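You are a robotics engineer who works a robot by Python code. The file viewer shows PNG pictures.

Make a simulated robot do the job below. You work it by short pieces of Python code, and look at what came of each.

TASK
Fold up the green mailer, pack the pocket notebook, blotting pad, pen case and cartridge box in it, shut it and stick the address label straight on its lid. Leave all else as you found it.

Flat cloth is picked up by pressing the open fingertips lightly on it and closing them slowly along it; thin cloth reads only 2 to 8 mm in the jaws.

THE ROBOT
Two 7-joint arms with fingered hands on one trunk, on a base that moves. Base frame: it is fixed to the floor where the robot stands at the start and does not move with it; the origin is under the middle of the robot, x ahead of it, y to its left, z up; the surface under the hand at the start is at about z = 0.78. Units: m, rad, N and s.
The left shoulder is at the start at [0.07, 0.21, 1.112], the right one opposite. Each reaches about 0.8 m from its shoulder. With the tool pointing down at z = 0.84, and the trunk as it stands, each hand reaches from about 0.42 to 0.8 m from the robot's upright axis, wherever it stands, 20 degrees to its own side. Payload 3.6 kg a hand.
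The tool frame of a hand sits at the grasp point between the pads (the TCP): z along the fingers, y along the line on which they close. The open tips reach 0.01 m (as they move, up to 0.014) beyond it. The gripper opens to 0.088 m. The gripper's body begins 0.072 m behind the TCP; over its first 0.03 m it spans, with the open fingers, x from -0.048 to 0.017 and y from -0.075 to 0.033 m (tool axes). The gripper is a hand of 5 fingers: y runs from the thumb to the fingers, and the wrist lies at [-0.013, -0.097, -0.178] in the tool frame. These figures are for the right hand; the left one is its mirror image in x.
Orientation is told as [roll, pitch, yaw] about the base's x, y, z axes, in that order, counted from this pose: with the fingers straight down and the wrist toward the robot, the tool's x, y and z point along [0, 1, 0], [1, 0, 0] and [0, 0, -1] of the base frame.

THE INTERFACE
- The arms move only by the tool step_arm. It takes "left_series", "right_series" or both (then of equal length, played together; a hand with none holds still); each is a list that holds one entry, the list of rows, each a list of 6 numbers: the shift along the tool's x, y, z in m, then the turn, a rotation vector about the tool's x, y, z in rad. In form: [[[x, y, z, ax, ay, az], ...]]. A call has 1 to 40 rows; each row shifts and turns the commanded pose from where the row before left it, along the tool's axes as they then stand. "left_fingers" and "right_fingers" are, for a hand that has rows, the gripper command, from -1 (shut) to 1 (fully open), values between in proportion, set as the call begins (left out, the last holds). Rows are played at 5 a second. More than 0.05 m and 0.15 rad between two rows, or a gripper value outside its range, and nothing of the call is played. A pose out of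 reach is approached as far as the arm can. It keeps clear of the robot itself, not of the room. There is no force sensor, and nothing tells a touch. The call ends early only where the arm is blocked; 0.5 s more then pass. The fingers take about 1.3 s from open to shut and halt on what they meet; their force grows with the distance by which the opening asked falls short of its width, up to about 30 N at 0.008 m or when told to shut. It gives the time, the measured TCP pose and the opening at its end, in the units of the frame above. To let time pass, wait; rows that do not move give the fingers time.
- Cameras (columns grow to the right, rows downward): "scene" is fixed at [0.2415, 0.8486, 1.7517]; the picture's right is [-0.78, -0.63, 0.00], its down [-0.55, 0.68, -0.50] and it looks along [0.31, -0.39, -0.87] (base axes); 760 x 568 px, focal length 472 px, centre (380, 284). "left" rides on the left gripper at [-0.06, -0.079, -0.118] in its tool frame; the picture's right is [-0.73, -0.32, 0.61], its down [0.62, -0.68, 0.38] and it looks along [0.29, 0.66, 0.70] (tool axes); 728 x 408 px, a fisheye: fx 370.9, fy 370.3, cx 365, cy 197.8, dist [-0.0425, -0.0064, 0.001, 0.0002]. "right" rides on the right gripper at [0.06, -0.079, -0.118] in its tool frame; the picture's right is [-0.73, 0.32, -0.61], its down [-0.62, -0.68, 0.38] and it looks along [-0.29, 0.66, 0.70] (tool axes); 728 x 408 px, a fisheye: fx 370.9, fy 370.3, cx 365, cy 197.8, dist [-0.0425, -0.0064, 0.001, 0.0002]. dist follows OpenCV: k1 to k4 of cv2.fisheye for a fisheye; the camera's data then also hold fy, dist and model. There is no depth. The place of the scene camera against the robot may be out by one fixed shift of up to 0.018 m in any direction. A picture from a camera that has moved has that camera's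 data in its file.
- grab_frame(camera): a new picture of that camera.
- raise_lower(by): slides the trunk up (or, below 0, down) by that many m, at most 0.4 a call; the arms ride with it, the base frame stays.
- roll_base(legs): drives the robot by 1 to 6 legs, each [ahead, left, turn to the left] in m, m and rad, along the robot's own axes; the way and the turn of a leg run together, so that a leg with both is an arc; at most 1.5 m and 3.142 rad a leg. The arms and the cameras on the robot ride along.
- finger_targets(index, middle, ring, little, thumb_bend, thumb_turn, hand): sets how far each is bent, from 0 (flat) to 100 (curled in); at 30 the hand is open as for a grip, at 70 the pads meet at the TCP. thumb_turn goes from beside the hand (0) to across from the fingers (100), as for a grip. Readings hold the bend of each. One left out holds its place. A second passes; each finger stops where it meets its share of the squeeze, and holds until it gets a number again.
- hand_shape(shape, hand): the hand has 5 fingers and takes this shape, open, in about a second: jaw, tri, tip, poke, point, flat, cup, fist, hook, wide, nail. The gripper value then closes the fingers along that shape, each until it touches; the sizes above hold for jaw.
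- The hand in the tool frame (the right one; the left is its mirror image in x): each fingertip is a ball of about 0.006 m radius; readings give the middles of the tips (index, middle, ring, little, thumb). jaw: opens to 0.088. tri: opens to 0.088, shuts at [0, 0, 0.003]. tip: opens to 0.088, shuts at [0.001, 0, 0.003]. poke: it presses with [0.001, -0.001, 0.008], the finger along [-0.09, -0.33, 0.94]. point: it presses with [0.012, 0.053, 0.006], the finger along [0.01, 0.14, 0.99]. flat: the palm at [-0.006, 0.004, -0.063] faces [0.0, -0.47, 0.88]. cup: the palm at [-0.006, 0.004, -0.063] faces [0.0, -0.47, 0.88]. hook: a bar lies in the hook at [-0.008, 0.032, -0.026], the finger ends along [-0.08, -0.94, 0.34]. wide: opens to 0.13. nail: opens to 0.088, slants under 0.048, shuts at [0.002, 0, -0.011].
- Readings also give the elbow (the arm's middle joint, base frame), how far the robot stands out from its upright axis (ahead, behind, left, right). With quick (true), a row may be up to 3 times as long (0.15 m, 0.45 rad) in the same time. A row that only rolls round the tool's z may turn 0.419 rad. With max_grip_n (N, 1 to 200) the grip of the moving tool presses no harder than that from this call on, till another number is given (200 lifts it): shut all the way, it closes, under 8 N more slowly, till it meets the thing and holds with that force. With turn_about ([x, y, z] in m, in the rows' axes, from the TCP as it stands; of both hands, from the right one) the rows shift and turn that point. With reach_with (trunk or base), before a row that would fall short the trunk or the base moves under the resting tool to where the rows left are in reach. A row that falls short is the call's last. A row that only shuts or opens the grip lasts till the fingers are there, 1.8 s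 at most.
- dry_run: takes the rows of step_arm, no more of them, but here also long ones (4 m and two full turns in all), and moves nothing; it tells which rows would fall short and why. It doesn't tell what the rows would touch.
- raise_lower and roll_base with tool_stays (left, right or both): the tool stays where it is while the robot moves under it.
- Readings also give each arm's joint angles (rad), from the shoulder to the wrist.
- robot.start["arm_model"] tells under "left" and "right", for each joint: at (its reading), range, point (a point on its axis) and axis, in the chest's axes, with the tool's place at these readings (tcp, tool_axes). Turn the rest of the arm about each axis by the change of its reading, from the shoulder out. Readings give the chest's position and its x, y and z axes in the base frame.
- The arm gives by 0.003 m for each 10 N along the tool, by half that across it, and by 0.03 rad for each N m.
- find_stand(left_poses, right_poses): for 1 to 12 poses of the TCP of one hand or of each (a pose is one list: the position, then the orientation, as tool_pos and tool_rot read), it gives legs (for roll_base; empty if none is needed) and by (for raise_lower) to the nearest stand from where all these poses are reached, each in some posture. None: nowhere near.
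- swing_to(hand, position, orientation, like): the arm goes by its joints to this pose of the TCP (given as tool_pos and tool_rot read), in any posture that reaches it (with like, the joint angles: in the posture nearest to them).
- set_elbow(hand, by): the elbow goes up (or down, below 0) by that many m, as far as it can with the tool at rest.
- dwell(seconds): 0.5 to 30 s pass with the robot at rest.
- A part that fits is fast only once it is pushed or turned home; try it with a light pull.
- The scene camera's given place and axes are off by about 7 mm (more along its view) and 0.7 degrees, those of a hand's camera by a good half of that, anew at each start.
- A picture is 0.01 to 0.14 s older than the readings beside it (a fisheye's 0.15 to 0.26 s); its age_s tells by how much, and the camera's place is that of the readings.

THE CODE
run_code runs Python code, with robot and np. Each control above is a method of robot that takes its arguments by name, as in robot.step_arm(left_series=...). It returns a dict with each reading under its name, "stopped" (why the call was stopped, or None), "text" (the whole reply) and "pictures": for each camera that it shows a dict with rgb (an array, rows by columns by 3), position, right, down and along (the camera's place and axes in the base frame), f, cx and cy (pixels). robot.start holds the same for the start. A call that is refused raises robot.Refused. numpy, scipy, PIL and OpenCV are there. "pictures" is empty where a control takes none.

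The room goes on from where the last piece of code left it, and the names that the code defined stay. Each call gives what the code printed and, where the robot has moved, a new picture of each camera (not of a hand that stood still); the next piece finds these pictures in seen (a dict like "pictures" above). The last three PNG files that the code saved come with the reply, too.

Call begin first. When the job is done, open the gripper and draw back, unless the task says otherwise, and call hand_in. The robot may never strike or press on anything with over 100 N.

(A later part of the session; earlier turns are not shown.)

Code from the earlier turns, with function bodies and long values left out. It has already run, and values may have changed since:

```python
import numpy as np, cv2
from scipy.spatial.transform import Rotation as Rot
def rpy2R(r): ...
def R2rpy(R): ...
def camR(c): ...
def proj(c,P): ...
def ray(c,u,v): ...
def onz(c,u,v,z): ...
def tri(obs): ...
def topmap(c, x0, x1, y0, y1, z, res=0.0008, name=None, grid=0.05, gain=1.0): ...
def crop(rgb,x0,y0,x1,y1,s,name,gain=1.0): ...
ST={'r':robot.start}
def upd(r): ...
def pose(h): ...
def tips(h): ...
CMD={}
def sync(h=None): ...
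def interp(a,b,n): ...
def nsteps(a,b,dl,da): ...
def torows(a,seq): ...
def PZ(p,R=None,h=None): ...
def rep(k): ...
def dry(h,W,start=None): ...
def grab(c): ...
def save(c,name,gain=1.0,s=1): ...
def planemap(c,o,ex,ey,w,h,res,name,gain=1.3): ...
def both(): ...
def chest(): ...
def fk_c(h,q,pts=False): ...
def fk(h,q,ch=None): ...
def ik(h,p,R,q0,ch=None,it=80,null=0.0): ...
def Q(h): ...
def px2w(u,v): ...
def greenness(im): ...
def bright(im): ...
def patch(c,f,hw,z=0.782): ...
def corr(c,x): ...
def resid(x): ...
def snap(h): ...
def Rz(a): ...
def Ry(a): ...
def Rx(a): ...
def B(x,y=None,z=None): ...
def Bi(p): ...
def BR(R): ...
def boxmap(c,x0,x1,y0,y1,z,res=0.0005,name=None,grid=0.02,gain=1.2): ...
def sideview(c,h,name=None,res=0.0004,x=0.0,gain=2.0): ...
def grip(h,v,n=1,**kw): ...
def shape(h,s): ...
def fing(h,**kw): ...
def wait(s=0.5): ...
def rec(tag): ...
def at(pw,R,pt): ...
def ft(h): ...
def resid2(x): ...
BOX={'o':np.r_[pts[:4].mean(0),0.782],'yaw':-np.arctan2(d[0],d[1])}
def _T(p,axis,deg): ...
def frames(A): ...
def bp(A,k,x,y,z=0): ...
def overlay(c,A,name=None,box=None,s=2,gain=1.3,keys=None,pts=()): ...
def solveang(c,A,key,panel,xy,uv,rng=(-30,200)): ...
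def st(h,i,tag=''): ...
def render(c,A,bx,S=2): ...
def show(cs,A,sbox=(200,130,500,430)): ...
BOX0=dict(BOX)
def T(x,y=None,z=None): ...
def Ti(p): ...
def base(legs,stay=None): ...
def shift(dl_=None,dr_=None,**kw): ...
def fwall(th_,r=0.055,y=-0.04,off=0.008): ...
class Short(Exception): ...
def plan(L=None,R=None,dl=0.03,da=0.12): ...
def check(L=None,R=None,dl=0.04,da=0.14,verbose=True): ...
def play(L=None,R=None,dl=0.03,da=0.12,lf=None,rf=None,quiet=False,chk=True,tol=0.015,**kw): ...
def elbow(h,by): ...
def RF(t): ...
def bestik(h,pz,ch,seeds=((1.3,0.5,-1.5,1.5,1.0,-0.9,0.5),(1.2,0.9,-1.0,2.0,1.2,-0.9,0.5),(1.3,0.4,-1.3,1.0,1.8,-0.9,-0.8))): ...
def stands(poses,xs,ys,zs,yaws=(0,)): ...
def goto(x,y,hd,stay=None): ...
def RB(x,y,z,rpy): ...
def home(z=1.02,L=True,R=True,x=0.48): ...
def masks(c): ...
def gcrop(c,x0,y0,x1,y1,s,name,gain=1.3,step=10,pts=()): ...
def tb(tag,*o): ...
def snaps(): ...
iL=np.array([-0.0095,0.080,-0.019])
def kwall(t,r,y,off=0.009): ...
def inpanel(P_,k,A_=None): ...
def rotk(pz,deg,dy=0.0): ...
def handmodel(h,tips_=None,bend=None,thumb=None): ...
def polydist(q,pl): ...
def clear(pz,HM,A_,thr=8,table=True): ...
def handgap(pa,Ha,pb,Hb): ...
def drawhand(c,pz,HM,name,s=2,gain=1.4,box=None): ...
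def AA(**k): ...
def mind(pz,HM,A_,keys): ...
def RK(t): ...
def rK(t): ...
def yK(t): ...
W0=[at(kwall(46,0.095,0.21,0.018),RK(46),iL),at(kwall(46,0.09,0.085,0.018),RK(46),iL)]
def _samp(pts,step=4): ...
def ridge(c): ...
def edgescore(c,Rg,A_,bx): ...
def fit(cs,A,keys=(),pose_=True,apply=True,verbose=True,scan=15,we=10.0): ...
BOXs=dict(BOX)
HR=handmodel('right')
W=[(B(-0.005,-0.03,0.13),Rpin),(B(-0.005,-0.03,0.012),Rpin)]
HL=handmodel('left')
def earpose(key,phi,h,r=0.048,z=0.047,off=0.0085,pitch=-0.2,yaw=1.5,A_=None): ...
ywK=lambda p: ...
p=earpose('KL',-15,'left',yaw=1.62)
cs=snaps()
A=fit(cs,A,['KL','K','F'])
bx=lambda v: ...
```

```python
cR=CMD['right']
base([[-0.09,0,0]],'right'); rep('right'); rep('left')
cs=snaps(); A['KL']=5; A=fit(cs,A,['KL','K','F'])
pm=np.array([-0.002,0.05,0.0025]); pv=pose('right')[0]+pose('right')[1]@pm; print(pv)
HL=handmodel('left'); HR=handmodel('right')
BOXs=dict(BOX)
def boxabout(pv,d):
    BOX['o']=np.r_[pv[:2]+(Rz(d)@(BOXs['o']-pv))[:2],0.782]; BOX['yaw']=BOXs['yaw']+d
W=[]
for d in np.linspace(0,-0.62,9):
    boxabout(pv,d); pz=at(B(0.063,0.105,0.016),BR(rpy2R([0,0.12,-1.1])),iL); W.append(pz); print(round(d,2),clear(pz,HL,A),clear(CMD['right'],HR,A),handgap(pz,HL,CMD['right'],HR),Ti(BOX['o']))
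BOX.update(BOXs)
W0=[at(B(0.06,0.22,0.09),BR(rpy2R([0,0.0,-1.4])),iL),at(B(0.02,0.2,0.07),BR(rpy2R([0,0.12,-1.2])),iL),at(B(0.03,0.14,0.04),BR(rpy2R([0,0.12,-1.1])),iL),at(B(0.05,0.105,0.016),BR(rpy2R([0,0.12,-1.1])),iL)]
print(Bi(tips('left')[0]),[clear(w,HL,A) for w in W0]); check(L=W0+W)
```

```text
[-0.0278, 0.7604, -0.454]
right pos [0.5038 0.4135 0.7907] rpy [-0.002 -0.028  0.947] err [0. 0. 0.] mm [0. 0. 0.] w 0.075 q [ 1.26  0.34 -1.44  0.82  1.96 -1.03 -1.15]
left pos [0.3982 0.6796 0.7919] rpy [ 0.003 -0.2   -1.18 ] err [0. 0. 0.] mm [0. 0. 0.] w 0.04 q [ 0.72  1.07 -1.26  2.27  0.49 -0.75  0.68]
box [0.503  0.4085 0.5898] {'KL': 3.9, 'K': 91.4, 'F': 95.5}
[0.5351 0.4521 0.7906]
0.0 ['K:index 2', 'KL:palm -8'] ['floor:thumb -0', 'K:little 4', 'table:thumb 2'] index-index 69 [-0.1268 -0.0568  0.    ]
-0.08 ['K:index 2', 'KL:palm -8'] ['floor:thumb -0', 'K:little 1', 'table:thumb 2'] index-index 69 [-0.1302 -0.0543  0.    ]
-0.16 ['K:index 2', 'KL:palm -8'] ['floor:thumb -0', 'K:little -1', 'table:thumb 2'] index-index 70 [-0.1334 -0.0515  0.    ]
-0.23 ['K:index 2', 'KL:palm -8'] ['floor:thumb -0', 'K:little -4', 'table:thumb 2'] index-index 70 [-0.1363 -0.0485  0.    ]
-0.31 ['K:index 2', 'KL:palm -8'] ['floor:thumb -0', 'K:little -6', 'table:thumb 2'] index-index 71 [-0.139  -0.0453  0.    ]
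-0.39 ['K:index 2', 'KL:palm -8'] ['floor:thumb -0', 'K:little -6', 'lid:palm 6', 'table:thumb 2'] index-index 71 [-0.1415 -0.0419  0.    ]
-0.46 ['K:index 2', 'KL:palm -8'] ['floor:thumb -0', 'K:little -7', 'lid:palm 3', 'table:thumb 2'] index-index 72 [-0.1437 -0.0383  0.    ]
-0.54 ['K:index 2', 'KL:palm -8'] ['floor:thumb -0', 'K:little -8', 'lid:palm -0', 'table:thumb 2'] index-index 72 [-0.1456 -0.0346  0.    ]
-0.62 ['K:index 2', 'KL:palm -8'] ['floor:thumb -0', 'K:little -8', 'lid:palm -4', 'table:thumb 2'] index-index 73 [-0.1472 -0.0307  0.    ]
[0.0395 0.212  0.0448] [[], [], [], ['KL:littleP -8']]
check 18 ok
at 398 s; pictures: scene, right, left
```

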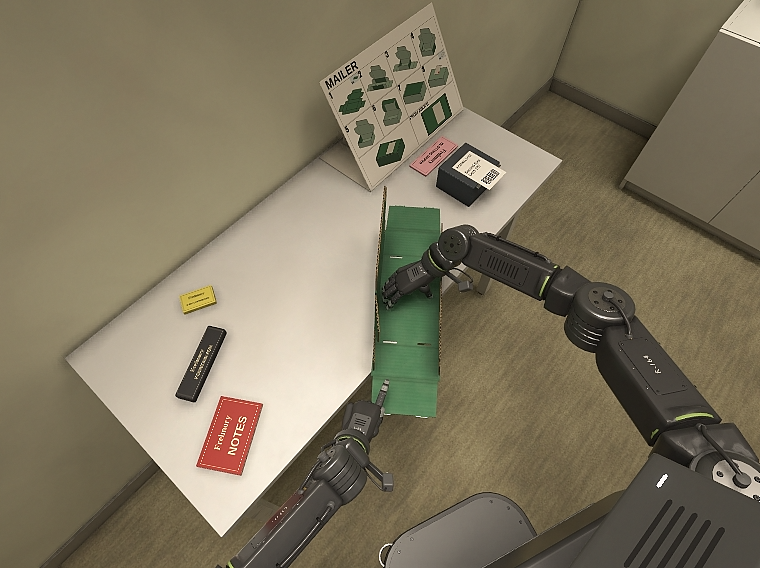

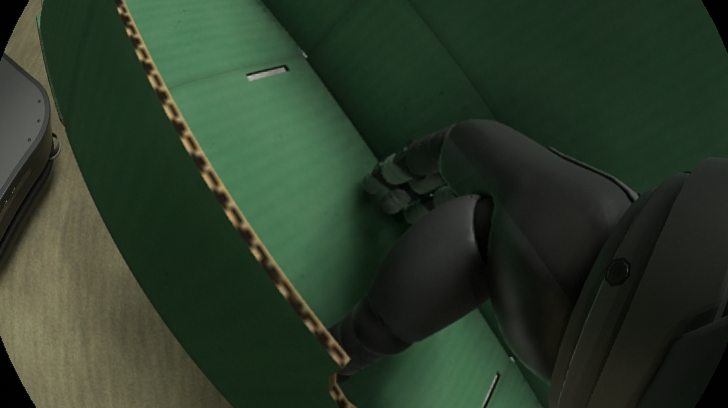

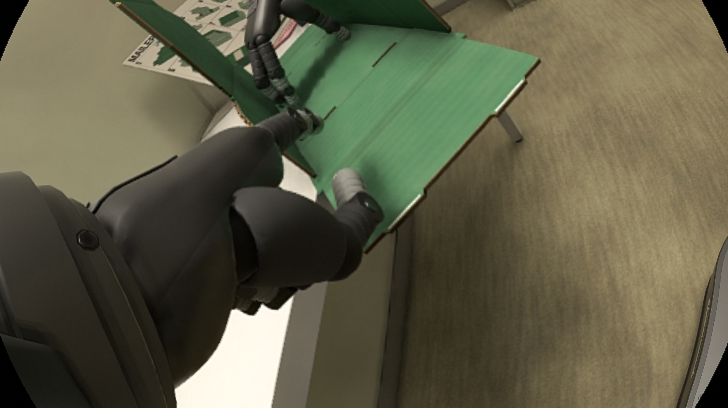

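```python
pv[2]=0.782+0.0045
WL_=[];WR_=[]
for d in np.linspace(0,-0.62,9):
    boxabout(pv,d); pz=at(B(0.063,0.10,0.016),BR(rpy2R([0,0.15,-0.75])),iL); WL_.append(pz); pr=at(pv,Rz(0.947+d)@rpy2R([0,0.06,0]),pm); WR_.append(pr)
    if d in (0,-0.62): print(round(d,2),clear(pz,HL,A),clear(pr,HR,A),handgap(pz,HL,pr,HR))
BOX.update(BOXs)
W0=[at(B(0.02,0.2,0.10),BR(rpy2R([0,0.05,-1.2])),iL),at(B(0.03,0.13,0.09),BR(rpy2R([0,0.15,-0.75])),iL),at(B(0.05,0.10,0.016),BR(rpy2R([0,0.15,-0.75])),iL)]
print([clear(w,HL,A) for w in W0]); check(L=W0+WL_,R=[WR_[0]]*3+WR_)
```

```text
0.0 ['K:index 2', 'KL:palm -1'] ['floor:middle -3', 'K:little 2', 'table:middle -1'] index-index 65
-0.62 ['K:index 2', 'KL:palm -1'] ['floor:middle -3', 'K:little 2', 'table:middle -1'] index-index 65
[[], [], []]
check 21 ok
at 398 s; pictures: scene
```

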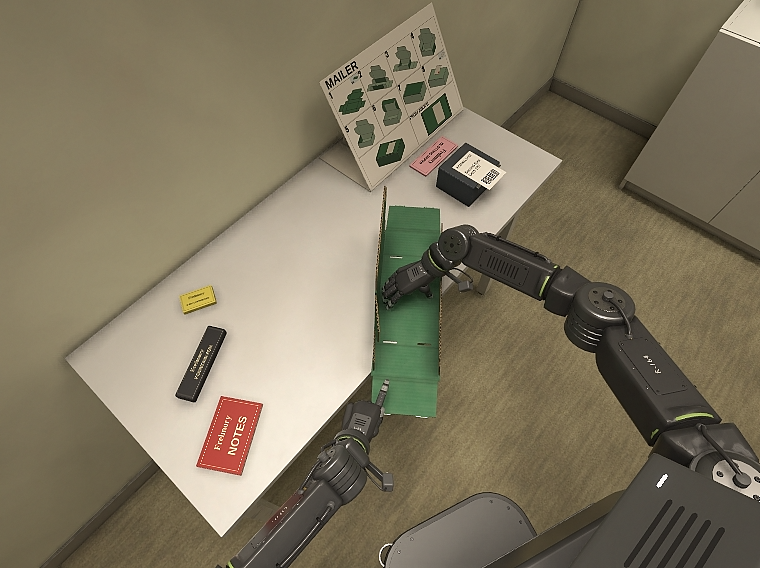

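```python
play(R=WR_[0],dl=0.004,da=0.03,quiet=True); print(np.round(Bi(tips('right'))*1000))
play(L=W0,dl=0.025,quiet=True)
play(L=WL_[:5],R=WR_[:5],dl=0.008,da=0.04)
boxabout(pv,-0.31); cs=snaps(); A=fit(cs,A,['K']); print(Ti(BOX['o']),BOX['yaw']-BOX0['yaw']); overlay(cs[0],A,'a.png',(280,150,540,440),3.4)
```

```text
[[ 47.  25.   9.]
 [ 53.  12.   8.]
 [ 59.  -1.  11.]
 [ 62. -14.  27.]
 [-44. -15.  15.]]
left pos [0.4553 0.5792 0.7907] rpy [ 0.003  0.146 -0.473] err [-0.1 -0.3 -0.5] mm [ 0.001 -0.005 -0.003] w 0.0384 q [ 1.73  0.37 -2.19  1.8   0.99 -0.97  1.7 ]
right pos [0.4946 0.4246 0.7951] rpy [-0.004  0.043  0.636] err [0.7 0.5 3.1] mm [ 0.007 -0.016 -0.001] w 0.0848 q [ 1.33  0.46 -1.59  1.16  1.71 -0.82 -0.52]
box [0.5114 0.4155 0.4972] {'K': 67.0}
[-0.1186 -0.0494  0.    ] 0.5343499999999999
at 406 s; pictures: scene, right, left, a.png
```

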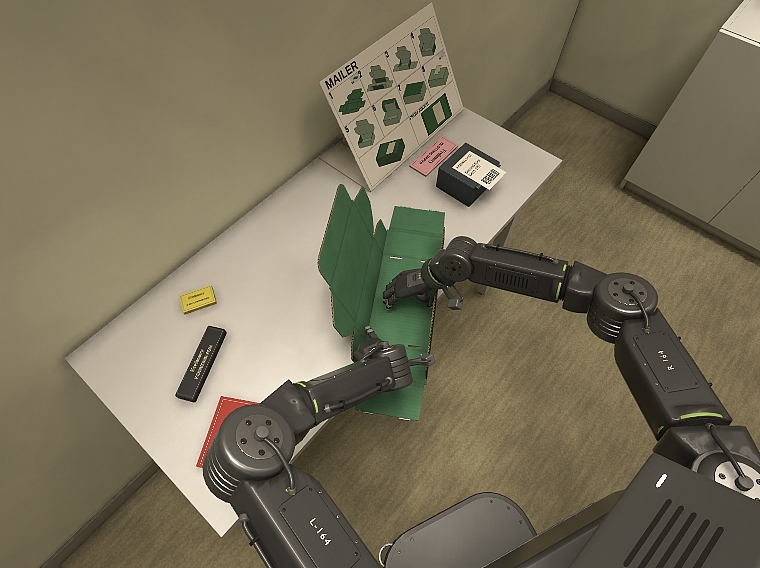

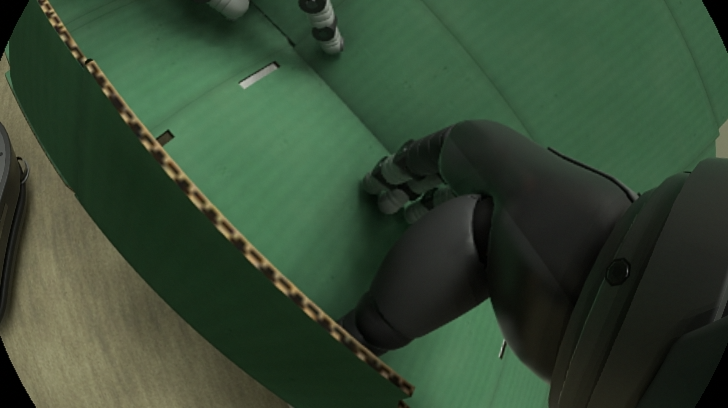

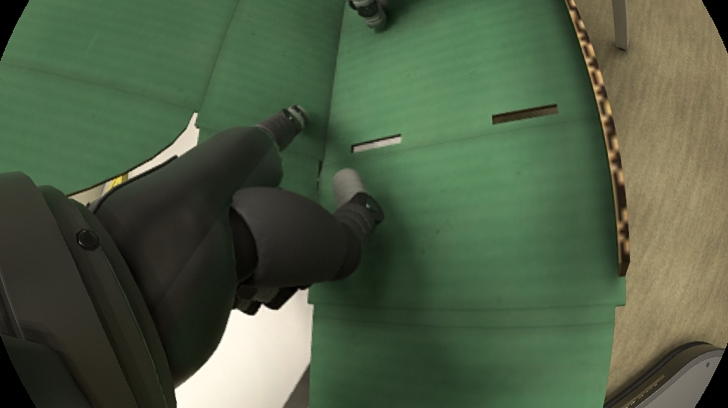

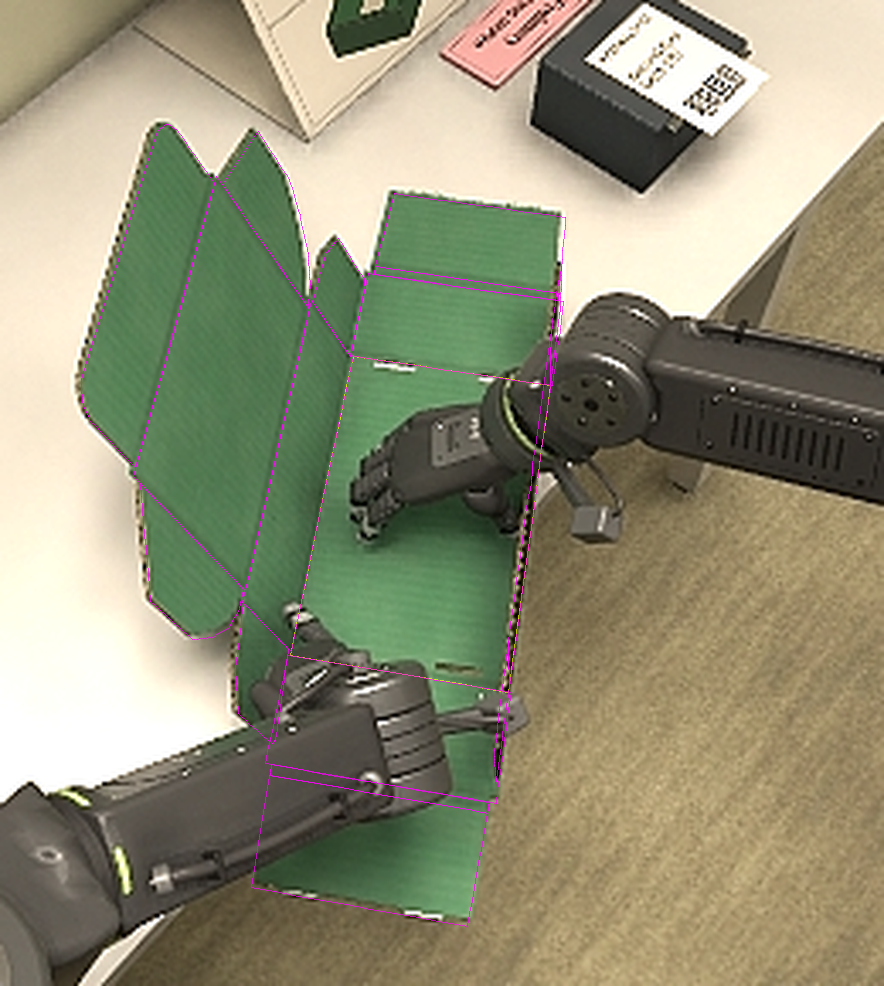

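```python
shift(bx([-0.022,0,0]),[0,0,0.008],quiet=True,dl=0.01); wait(1)
A['K']=88; cs=snaps(); A=fit(cs,A,['K','F']); print(Ti(BOX['o']),BOX['yaw']-BOX0['yaw'])
tR=np.array([0.0005,-0.0495,0.001]); HR=handmodel('right')
def boxpath(o1,y1,n):
    o0,y0=BOX['o'].copy(),BOX['yaw']; return [(o0+(o1-o0)*s,y0+(y1-y0)*s) for s in np.linspace(0,1,n)]
BOXs=dict(BOX); path=boxpath(T(-0.126,-0.02,0),BOX0['yaw'],10); WL_=[];WR_=[]
for o,y in path:
    BOX['o'],BOX['yaw']=o,y
    WL_.append(at(B(0.0635,0.09,0.014),BR(rpy2R([0,0.15,-0.65])),iL)); WR_.append(at(B(-0.063,-0.05,0.012),BR(rpy2R([0,0.0,0.3])),tR))
print(clear(WL_[-1],HL,A),clear(WR_[-1],HR,A),handgap(WL_[-1],HL,WR_[-1],HR)); BOX.update(BOXs)
check(L=WL_,R=WR_)
```

```text
box [0.5114 0.4133 0.499 ] {'K': 77.1, 'F': 96.3}
[-0.1186 -0.0517  0.    ] 0.5361499999999999
['K:index 5'] ['floor:middle 3', 'F:thumb -0', 'table:middle 5'] index-index 99
check 12 ok
at 409 s; pictures: scene, right, left
```

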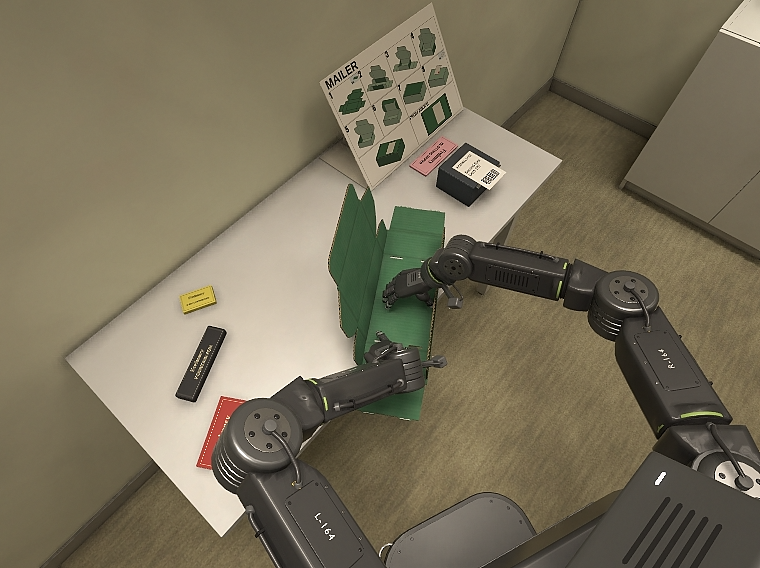

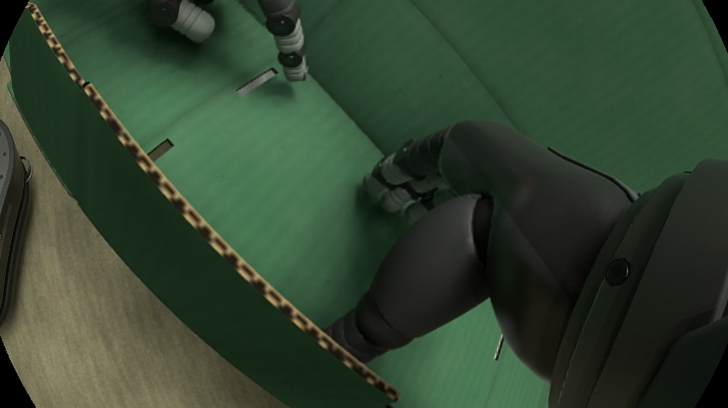

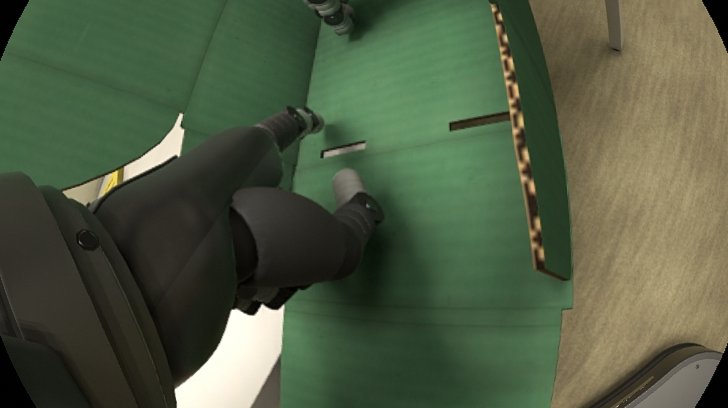

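```python
play(L=WL_[0],R=WR_[0],dl=0.01,quiet=True)
play(L=WL_[1:6],R=WR_[1:6],dl=0.008,da=0.04,quiet=True)
BOX['o'],BOX['yaw']=path[5]; cs=snaps(); A=fit(cs,A,['K']); print(Ti(BOX['o']),BOX['yaw']-BOX0['yaw'],Ti(path[5][0]),path[5][1]-BOX0['yaw'])
if abs(BOX['yaw']-path[5][1])<0.07:
    play(L=WL_[6:],R=WR_[6:],dl=0.008,da=0.04,quiet=True)
    BOX['o'],BOX['yaw']=path[-1]; cs=snaps(); A=fit(cs,A,['K','F']); print(Ti(BOX['o']),BOX['yaw']-BOX0['yaw'])
overlay(cs[0],A,'a.png',(260,150,520,440),3.4)
```

```text
box [0.5064 0.4239 0.1713] {'K': 77.9}
[-0.1239 -0.0412  0.    ] 0.20843888888888887 [-0.1227 -0.0341  0.    ] 0.23828888888888886
box [ 0.5022  0.4347 -0.0597] {'K': 78.6, 'F': 95.5}
[-0.1286 -0.0306  0.    ] -0.022499999999999964
at 417 s; pictures: scene, right, left, a.png
```

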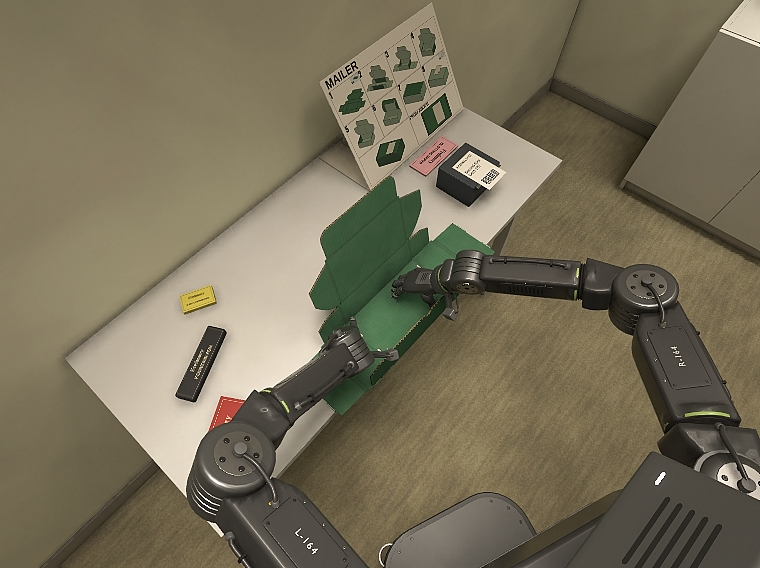

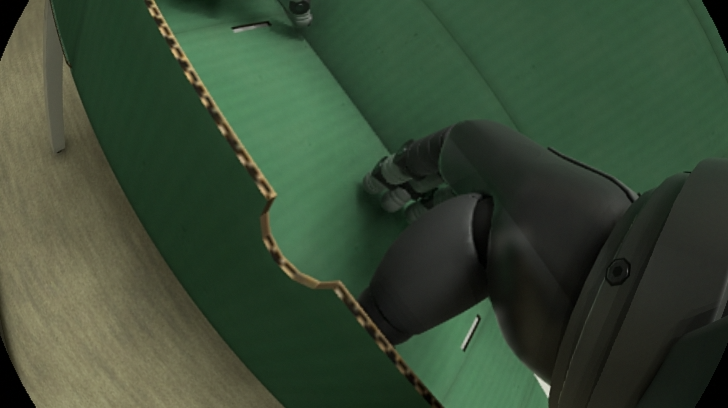

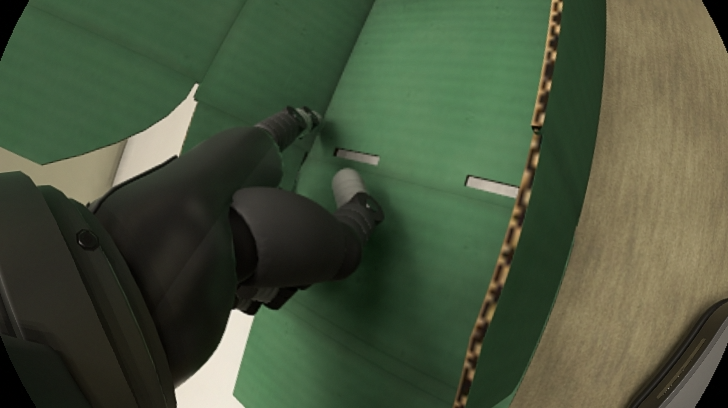

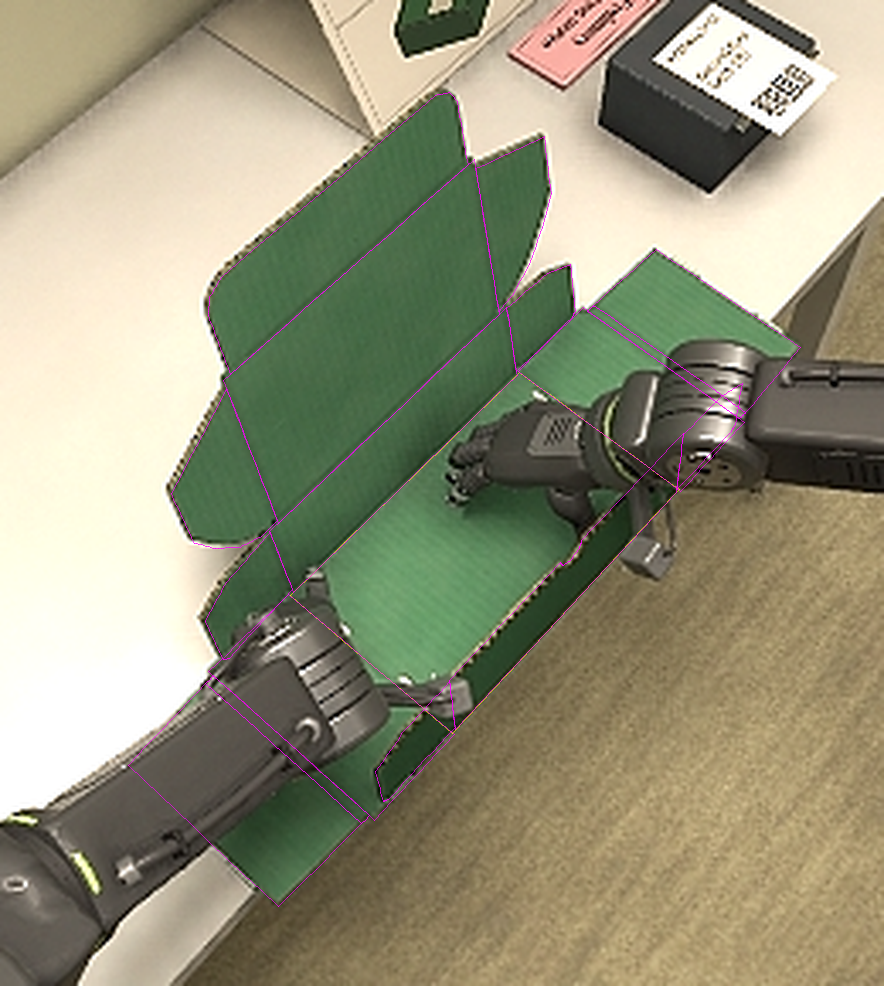

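```python
play(L=[at(B(0.04,0.10,0.03),CMD['left'][1],iL),at(B(0.0,0.16,0.12),CMD['left'][1],iL),at(B(0.03,0.27,0.13),BR(rpy2R([0,-0.1,-1.3])),iL)],R=[at(B(-0.05,-0.05,0.03),CMD['right'][1],tR),(B(0.0,-0.03,0.04),BR(rpy2R([0,-0.02,0.9]))),(B(0.0,-0.03,0.04),BR(rpy2R([0,-0.02,0.9])))],dl=0.02)
base([[0.09,0,0]],'both')
Rpin=BR(rpy2R([0,-0.02,1.0]))
play(R=[(B(-0.003,-0.0,0.015),Rpin)],dl=0.02,quiet=True); play(R=[(B(-0.003,-0.0,0.003),Rpin)],dl=0.005)
def RK(t): return BR(rpy2R([0,-0.15,-1.68]))
W0=[at(B(0.12,0.24,0.09),RK(0),iL),at(kwall(78,0.058,0.22,0.025),RK(0),iL),at(kwall(78,0.058,0.06,0.022),RK(0),iL)]
print([clear(w,HL,A) for w in W0],clear(CMD['right'],HR,AA(K=95)))
play(L=W0,dl=0.025)
play(L=[at(kwall(t,0.058,0.06),RK(0),iL) for t in (78,86,94)],dl=0.008)
cs=snaps(); A['K']=92; A=fit(cs,A,['K']); wait(20); wait(20)
play(L=[at(kwall(t,0.058,0.06),RK(0),iL) for t in (85,75,68)],dl=0.008); wait(1)
cs=snaps(); A['K']=86; A=fit(cs,A,['K']); overlay(cs[0],A,'a.png',(260,150,520,440),3.4)
```

```text
left pos [0.5409 0.7783 0.8851] rpy [-0.006 -0.1   -1.362] err [-0.3 -2.1 -0. ] mm [-0.001  0.006 -0.003] w 0.0405 q [ 1.81  1.27 -2.04  1.86  1.95 -0.64 -0.55]
right pos [0.5015 0.4056 0.8223] rpy [-0.003 -0.023  0.835] err [1.1 0.9 0.3] mm [ 0.    -0.004 -0.005] w 0.0832 q [ 1.33  0.44 -1.49  1.    1.92 -0.97 -0.93]
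 [0.0495, 0.72, -0.456]
right pos [0.4989 0.4333 0.7901] rpy [-0.007 -0.033  0.939] err [-0.3 -1.6  5.1] mm [ 0.006 -0.013 -0.002] w 0.083 q [ 1.24  0.63 -1.56  1.5   1.74 -0.8  -0.71]
[[], [], []] ['floor:middle -6', 'table:middle -4']
left pos [0.6345 0.562  0.8045] rpy [-0.001 -0.153 -1.736] err [1.9 0.1 1.1] mm [-0.003  0.001  0.004] w 0.0405 q [ 1.46  0.63 -1.9   1.24  2.42 -0.66 -1.19]
left pos [0.6051 0.5653 0.8103] rpy [-0.001 -0.153 -1.736] err [1.1 1.7 0.6] mm [-0.003  0.001  0.004] w 0.0399 q [ 1.52  0.67 -1.98  1.41  2.39 -0.55 -1.1 ]
box [ 0.5029  0.4358 -0.0634] {'K': 92.8}
left pos [0.6311 0.5637 0.803 ] rpy [-0.003 -0.153 -1.736] err [0.8 0.9 1.3] mm [-0.002  0.003  0.007] w 0.0401 q [ 1.45  0.63 -1.9   1.25  2.42 -0.64 -1.19]
box [ 0.5029  0.4351 -0.0672] {'K': 88.2}
at 478 s; pictures: scene, right, left, a.png
```

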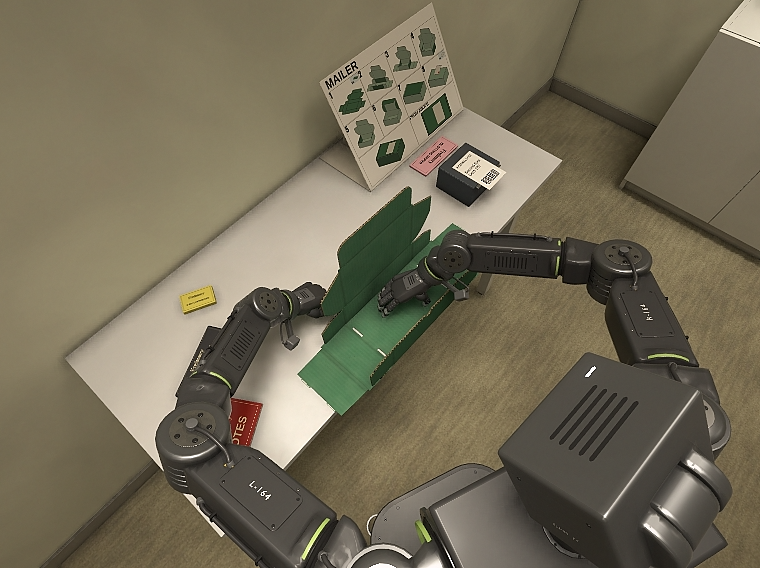

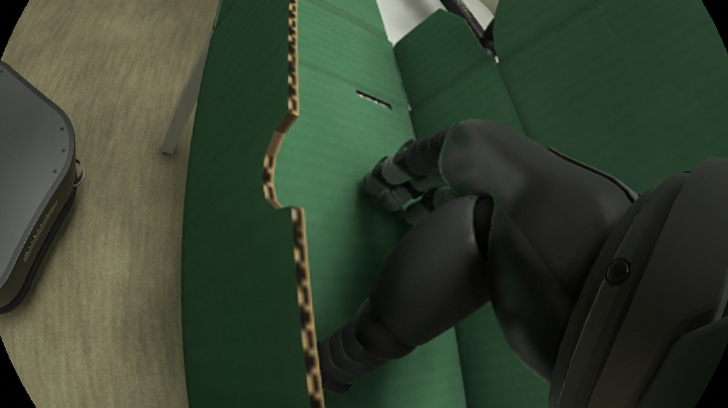

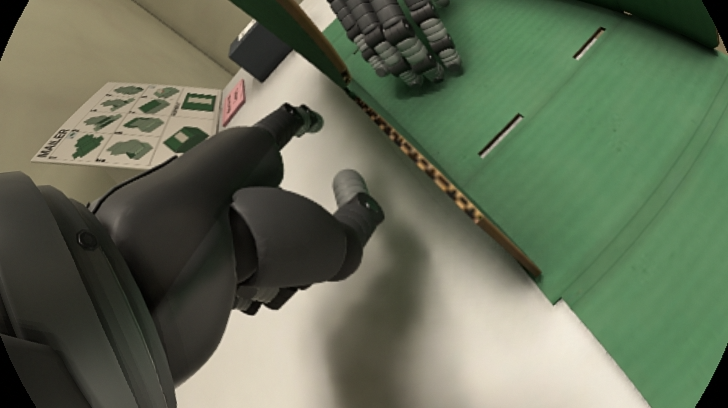

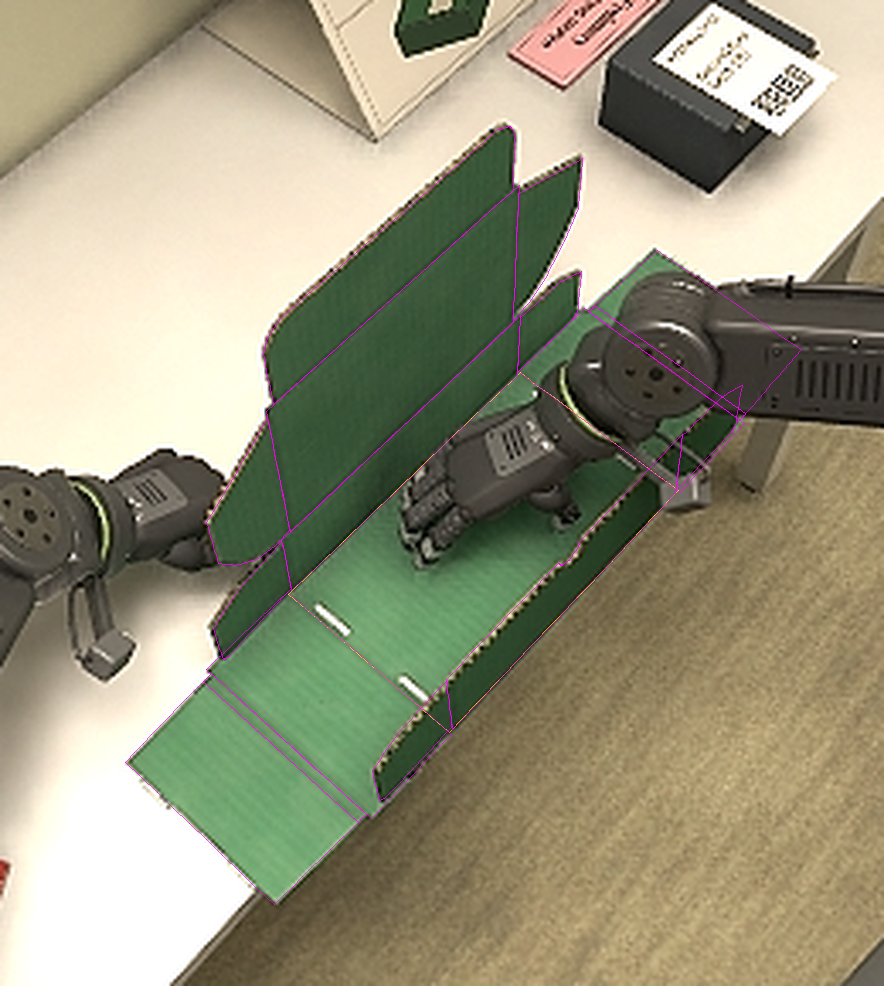

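```python
def load(h):
    p,R=pose(h); e=Rot.from_matrix(R@CMD[h][1].T).as_rotvec(); return np.round((p-CMD[h][0])*1000,1),np.round(e*1000)
ywK=lambda p:np.interp(p,[0,40,100],[1.62,1.5,1.2])
EK=lambda f:earpose('KL',f,'left',yaw=ywK(f),z=0.02,pitch=0.1,r=0.05)
for f in (-15,0,20,45,70,90,105): print(f,clear(EK(f),HL,AA(KL=max(f,4))),handgap(EK(f),HL,pose('right'),HR))
p=EK(-15)
play(L=[at(kwall(68,0.058,0.17),RK(0),iL),(p[0]+bx([0.005,0.01,0.02]),p[1]),p],dl=0.025)
for f in (15,30,45):
    play(L=[EK(g) for g in (f-10,f-5,f)],dl=0.006,quiet=True)
    cs=snaps(); A['KL']=f; A=fit(cs,A,['KL','K']); print(f,load('left'))
    if abs(A['KL']-f)>10: break
overlay(cs[1],A,'a.png',None,1.7); overlay(cs[2],A,'b.png',None,1.7)
```

```text
-15 [] index-middle 128
0 ['KL:index 4'] index-index 126
20 ['KL:index 0'] index-index 119
45 ['KL:index 0'] index-index 105
70 ['KL:index 0'] index-index 87
90 ['KL:index 1'] index-index 70
105 ['KL:index 1'] index-index 57
left pos [0.6282 0.6711 0.7915] rpy [ 0.003  0.103 -1.683] err [2.8 2.1 1.1] mm [ 0.003 -0.003  0.004] w 0.0401 q [ 1.64  0.81 -2.15  1.49  2.16 -0.65 -0.92]
box [ 0.5006  0.4351 -0.0654] {'KL': 13.1, 'K': 87.9}
15 (array([ 1.6,  1.3, -1.1]), array([ 1., -2., -3.]))
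box [ 0.5018  0.4362 -0.0636] {'KL': 24.4, 'K': 90.5}
30 (array([1.4, 0.2, 0.8]), array([2., 1., 2.]))
box [ 0.5018  0.4366 -0.0618] {'KL': 49.5, 'K': 88.2}
45 (array([1.8, 0.5, 1.2]), array([-1., -2.,  4.]))
at 494 s; pictures: scene, left, a.png, b.png
```

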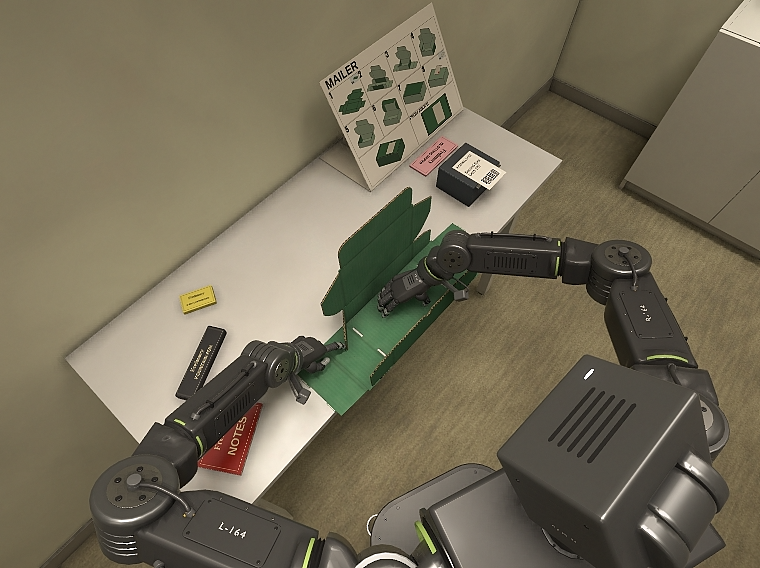

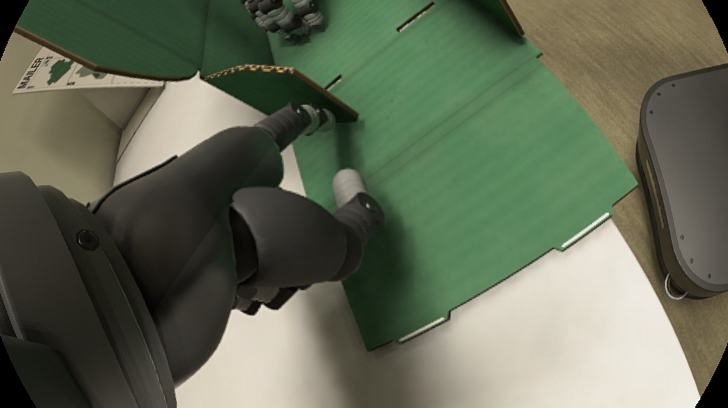

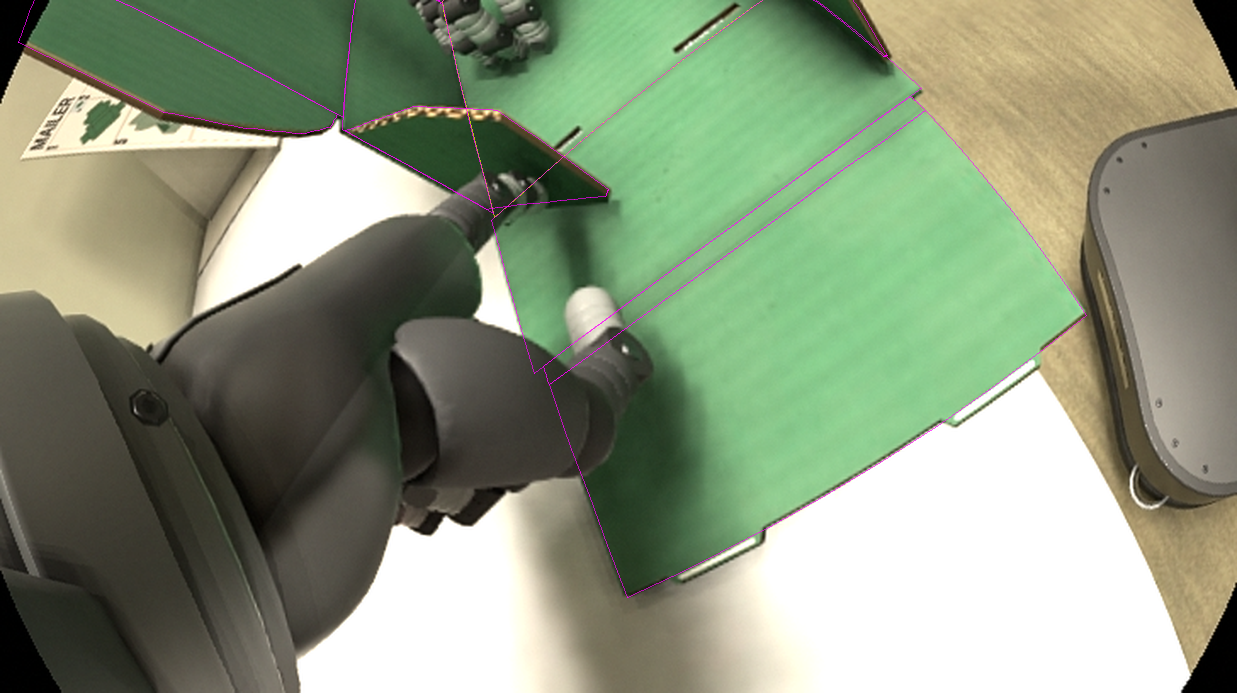

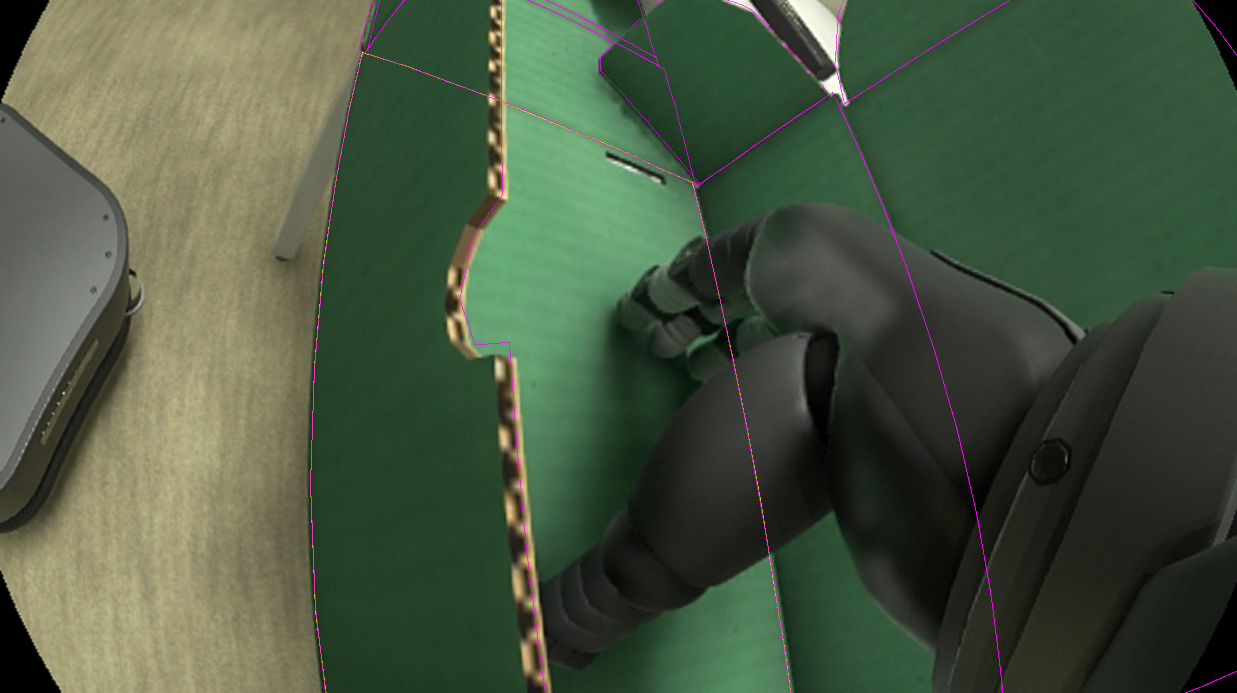

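```python
for f in (70,90,104):
    play(L=[EK(g) for g in (f-14,f-7,f)],dl=0.006,quiet=True)
    cs=snaps(); A['KL']=f; A=fit(cs,A,['KL','K']); print(f,load('left'))
    if abs(A['KL']-f)>12: raise Short('lag')
wait(20)
play(L=[EK(g) for g in (90,75,62)],dl=0.01,quiet=True); wait(1)
cs=snaps(); A['KL']=90; A=fit(cs,A,['KL','K'])
overlay(cs[1],A,'a.png',None,1.7)
```

```text
box [ 0.5014  0.4347 -0.0636] {'KL': 75.6, 'K': 86.4}
70 (array([ 2.1, -0.2, -0.2]), array([-4.,  2., 10.]))
box [ 0.5011  0.4362 -0.0691] {'KL': 94.1, 'K': 83.0}
90 (array([ 0.3, -0.6,  0.5]), array([-2.,  0.,  6.]))
box [ 0.5011  0.4347 -0.0672] {'KL': 106.6, 'K': 81.9}
104 (array([ 0.1, -0.7,  0.6]), array([-2.,  1., -2.]))
box [ 0.5014  0.4359 -0.0616] {'KL': 84.0, 'K': 80.4}
at 533 s; pictures: scene, left, a.png
```

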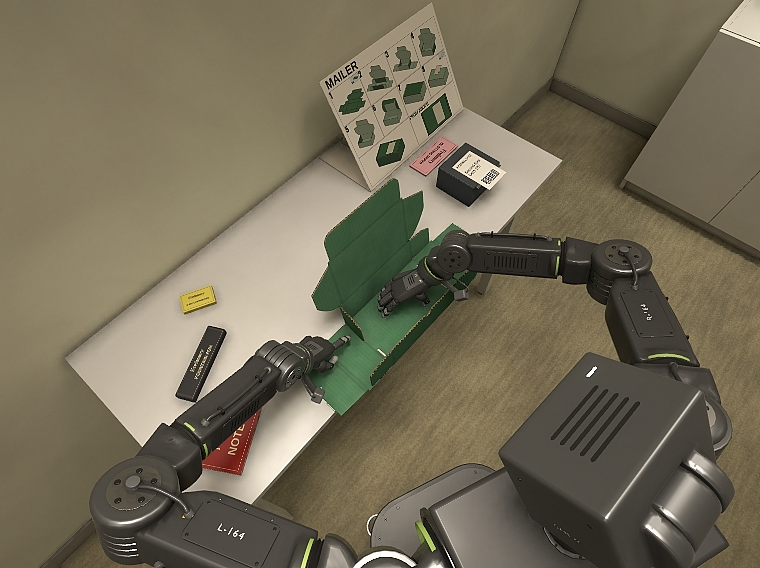

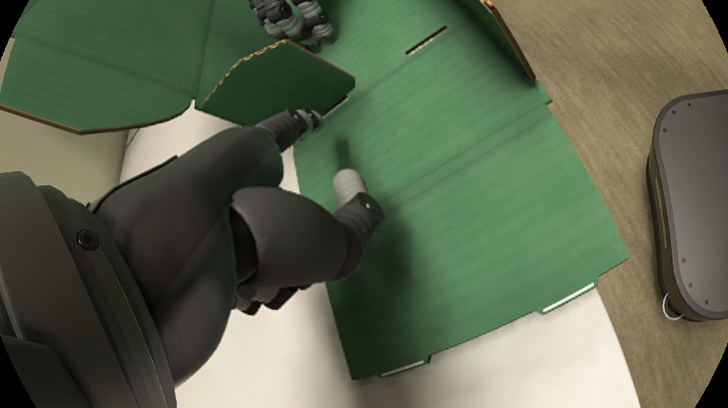

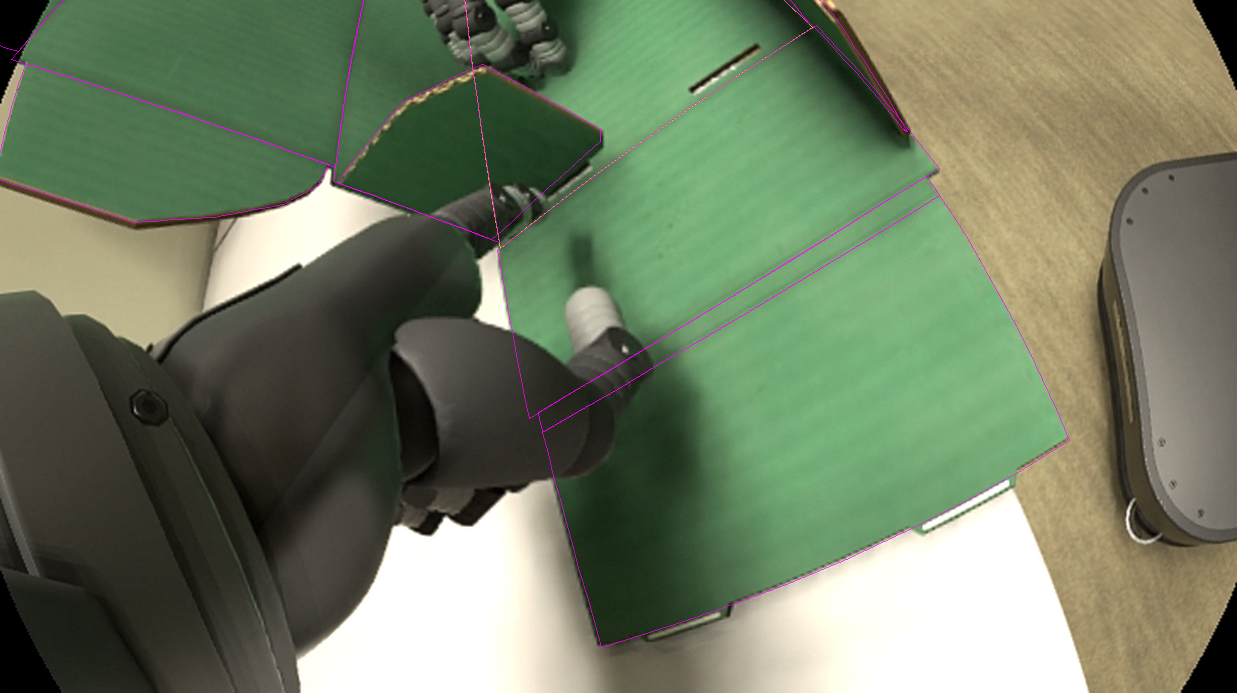

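```python
for i in range(3):
    wait(20); cs=snaps(); A=fit(cs,A,['KL','K','F','WL'],scan=6)
```

```text
box [ 0.5014  0.4359 -0.0616] {'KL': 83.6, 'K': 80.4, 'F': 95.5, 'WL': 10.5}
box [ 0.5014  0.4359 -0.0616] {'KL': 83.6, 'K': 80.4, 'F': 95.5, 'WL': 10.1}
box [ 0.5014  0.4359 -0.0616] {'KL': 83.6, 'K': 80.4, 'F': 95.5, 'WL': 10.5}
at 601 s; pictures: scene
```

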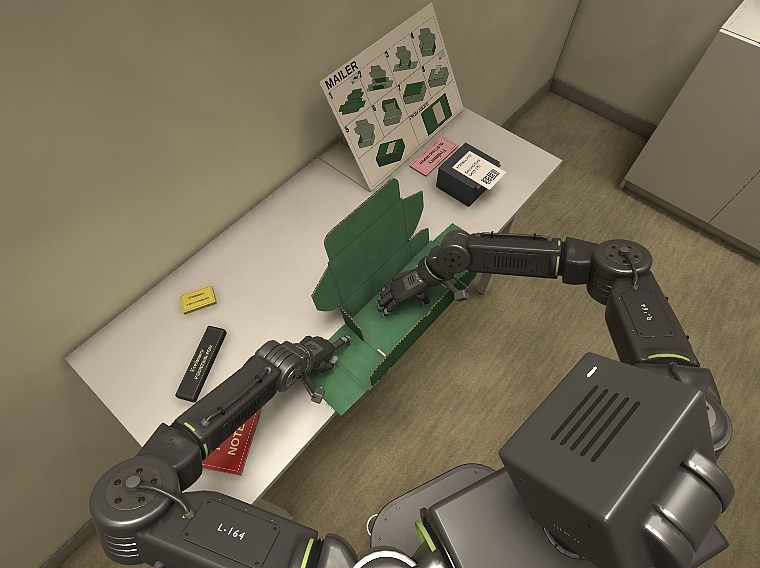

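```python
A['K']=84
print(clear(EK(116),HL,AA(KL=118)),handgap(EK(116),HL,pose('right'),HR),clear(pose('right'),HR,AA(KL=120),15))
play(L=[EK(g) for g in (80,90,100,108,116)],dl=0.006,quiet=True); wait(10)
cs=snaps(); A['KL']=118; A=fit(cs,A,['KL','K']); print(load('left'))
play(L=[EK(g) for g in (100,85,70)],dl=0.01,quiet=True); wait(1)
cs=snaps(); A['KL']=92; A=fit(cs,A,['KL','K'])
overlay(cs[1],A,'a.png',None,1.7)
ywF=lambda p:np.interp(p,[0,60],[1.2,1.3])
EF=lambda f:earpose('FL',f,'left',yaw=ywF(f),z=0.016,pitch=0.15,r=0.052)
for f in (-15,0,20,45,70,90,116): print(f,clear(EF(f),HL,AA(FL=max(f,0))),handgap(EF(f),HL,pose('right'),HR))
```

```text
['KL:index 2'] index-index 48 ['floor:thumb -0', 'K:little 13', 'table:thumb 2']
box [ 0.5011  0.4344 -0.0691] {'KL': 113.5, 'K': 79.5}
(array([0.6, 0.7, 1.3]), array([-2.,  0., -4.]))
box [ 0.5011  0.4359 -0.0654] {'KL': 93.9, 'K': 79.1}
-15 [] index-index 152
0 ['FL:index 1'] index-index 146
20 ['FL:index 1'] index-index 136
45 ['FL:index 1', 'SL:index 7'] index-index 117
70 ['FL:index 1', 'SL:index 6', 'table:index 8'] index-index 95
90 ['floor:index 6', 'FL:index 1', 'SL:index 5', 'table:index 7'] index-index 77
116 ['floor:index 5', 'FL:index 0', 'table:index 7'] index-index 57
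at 623 s; pictures: scene, left, a.png
```

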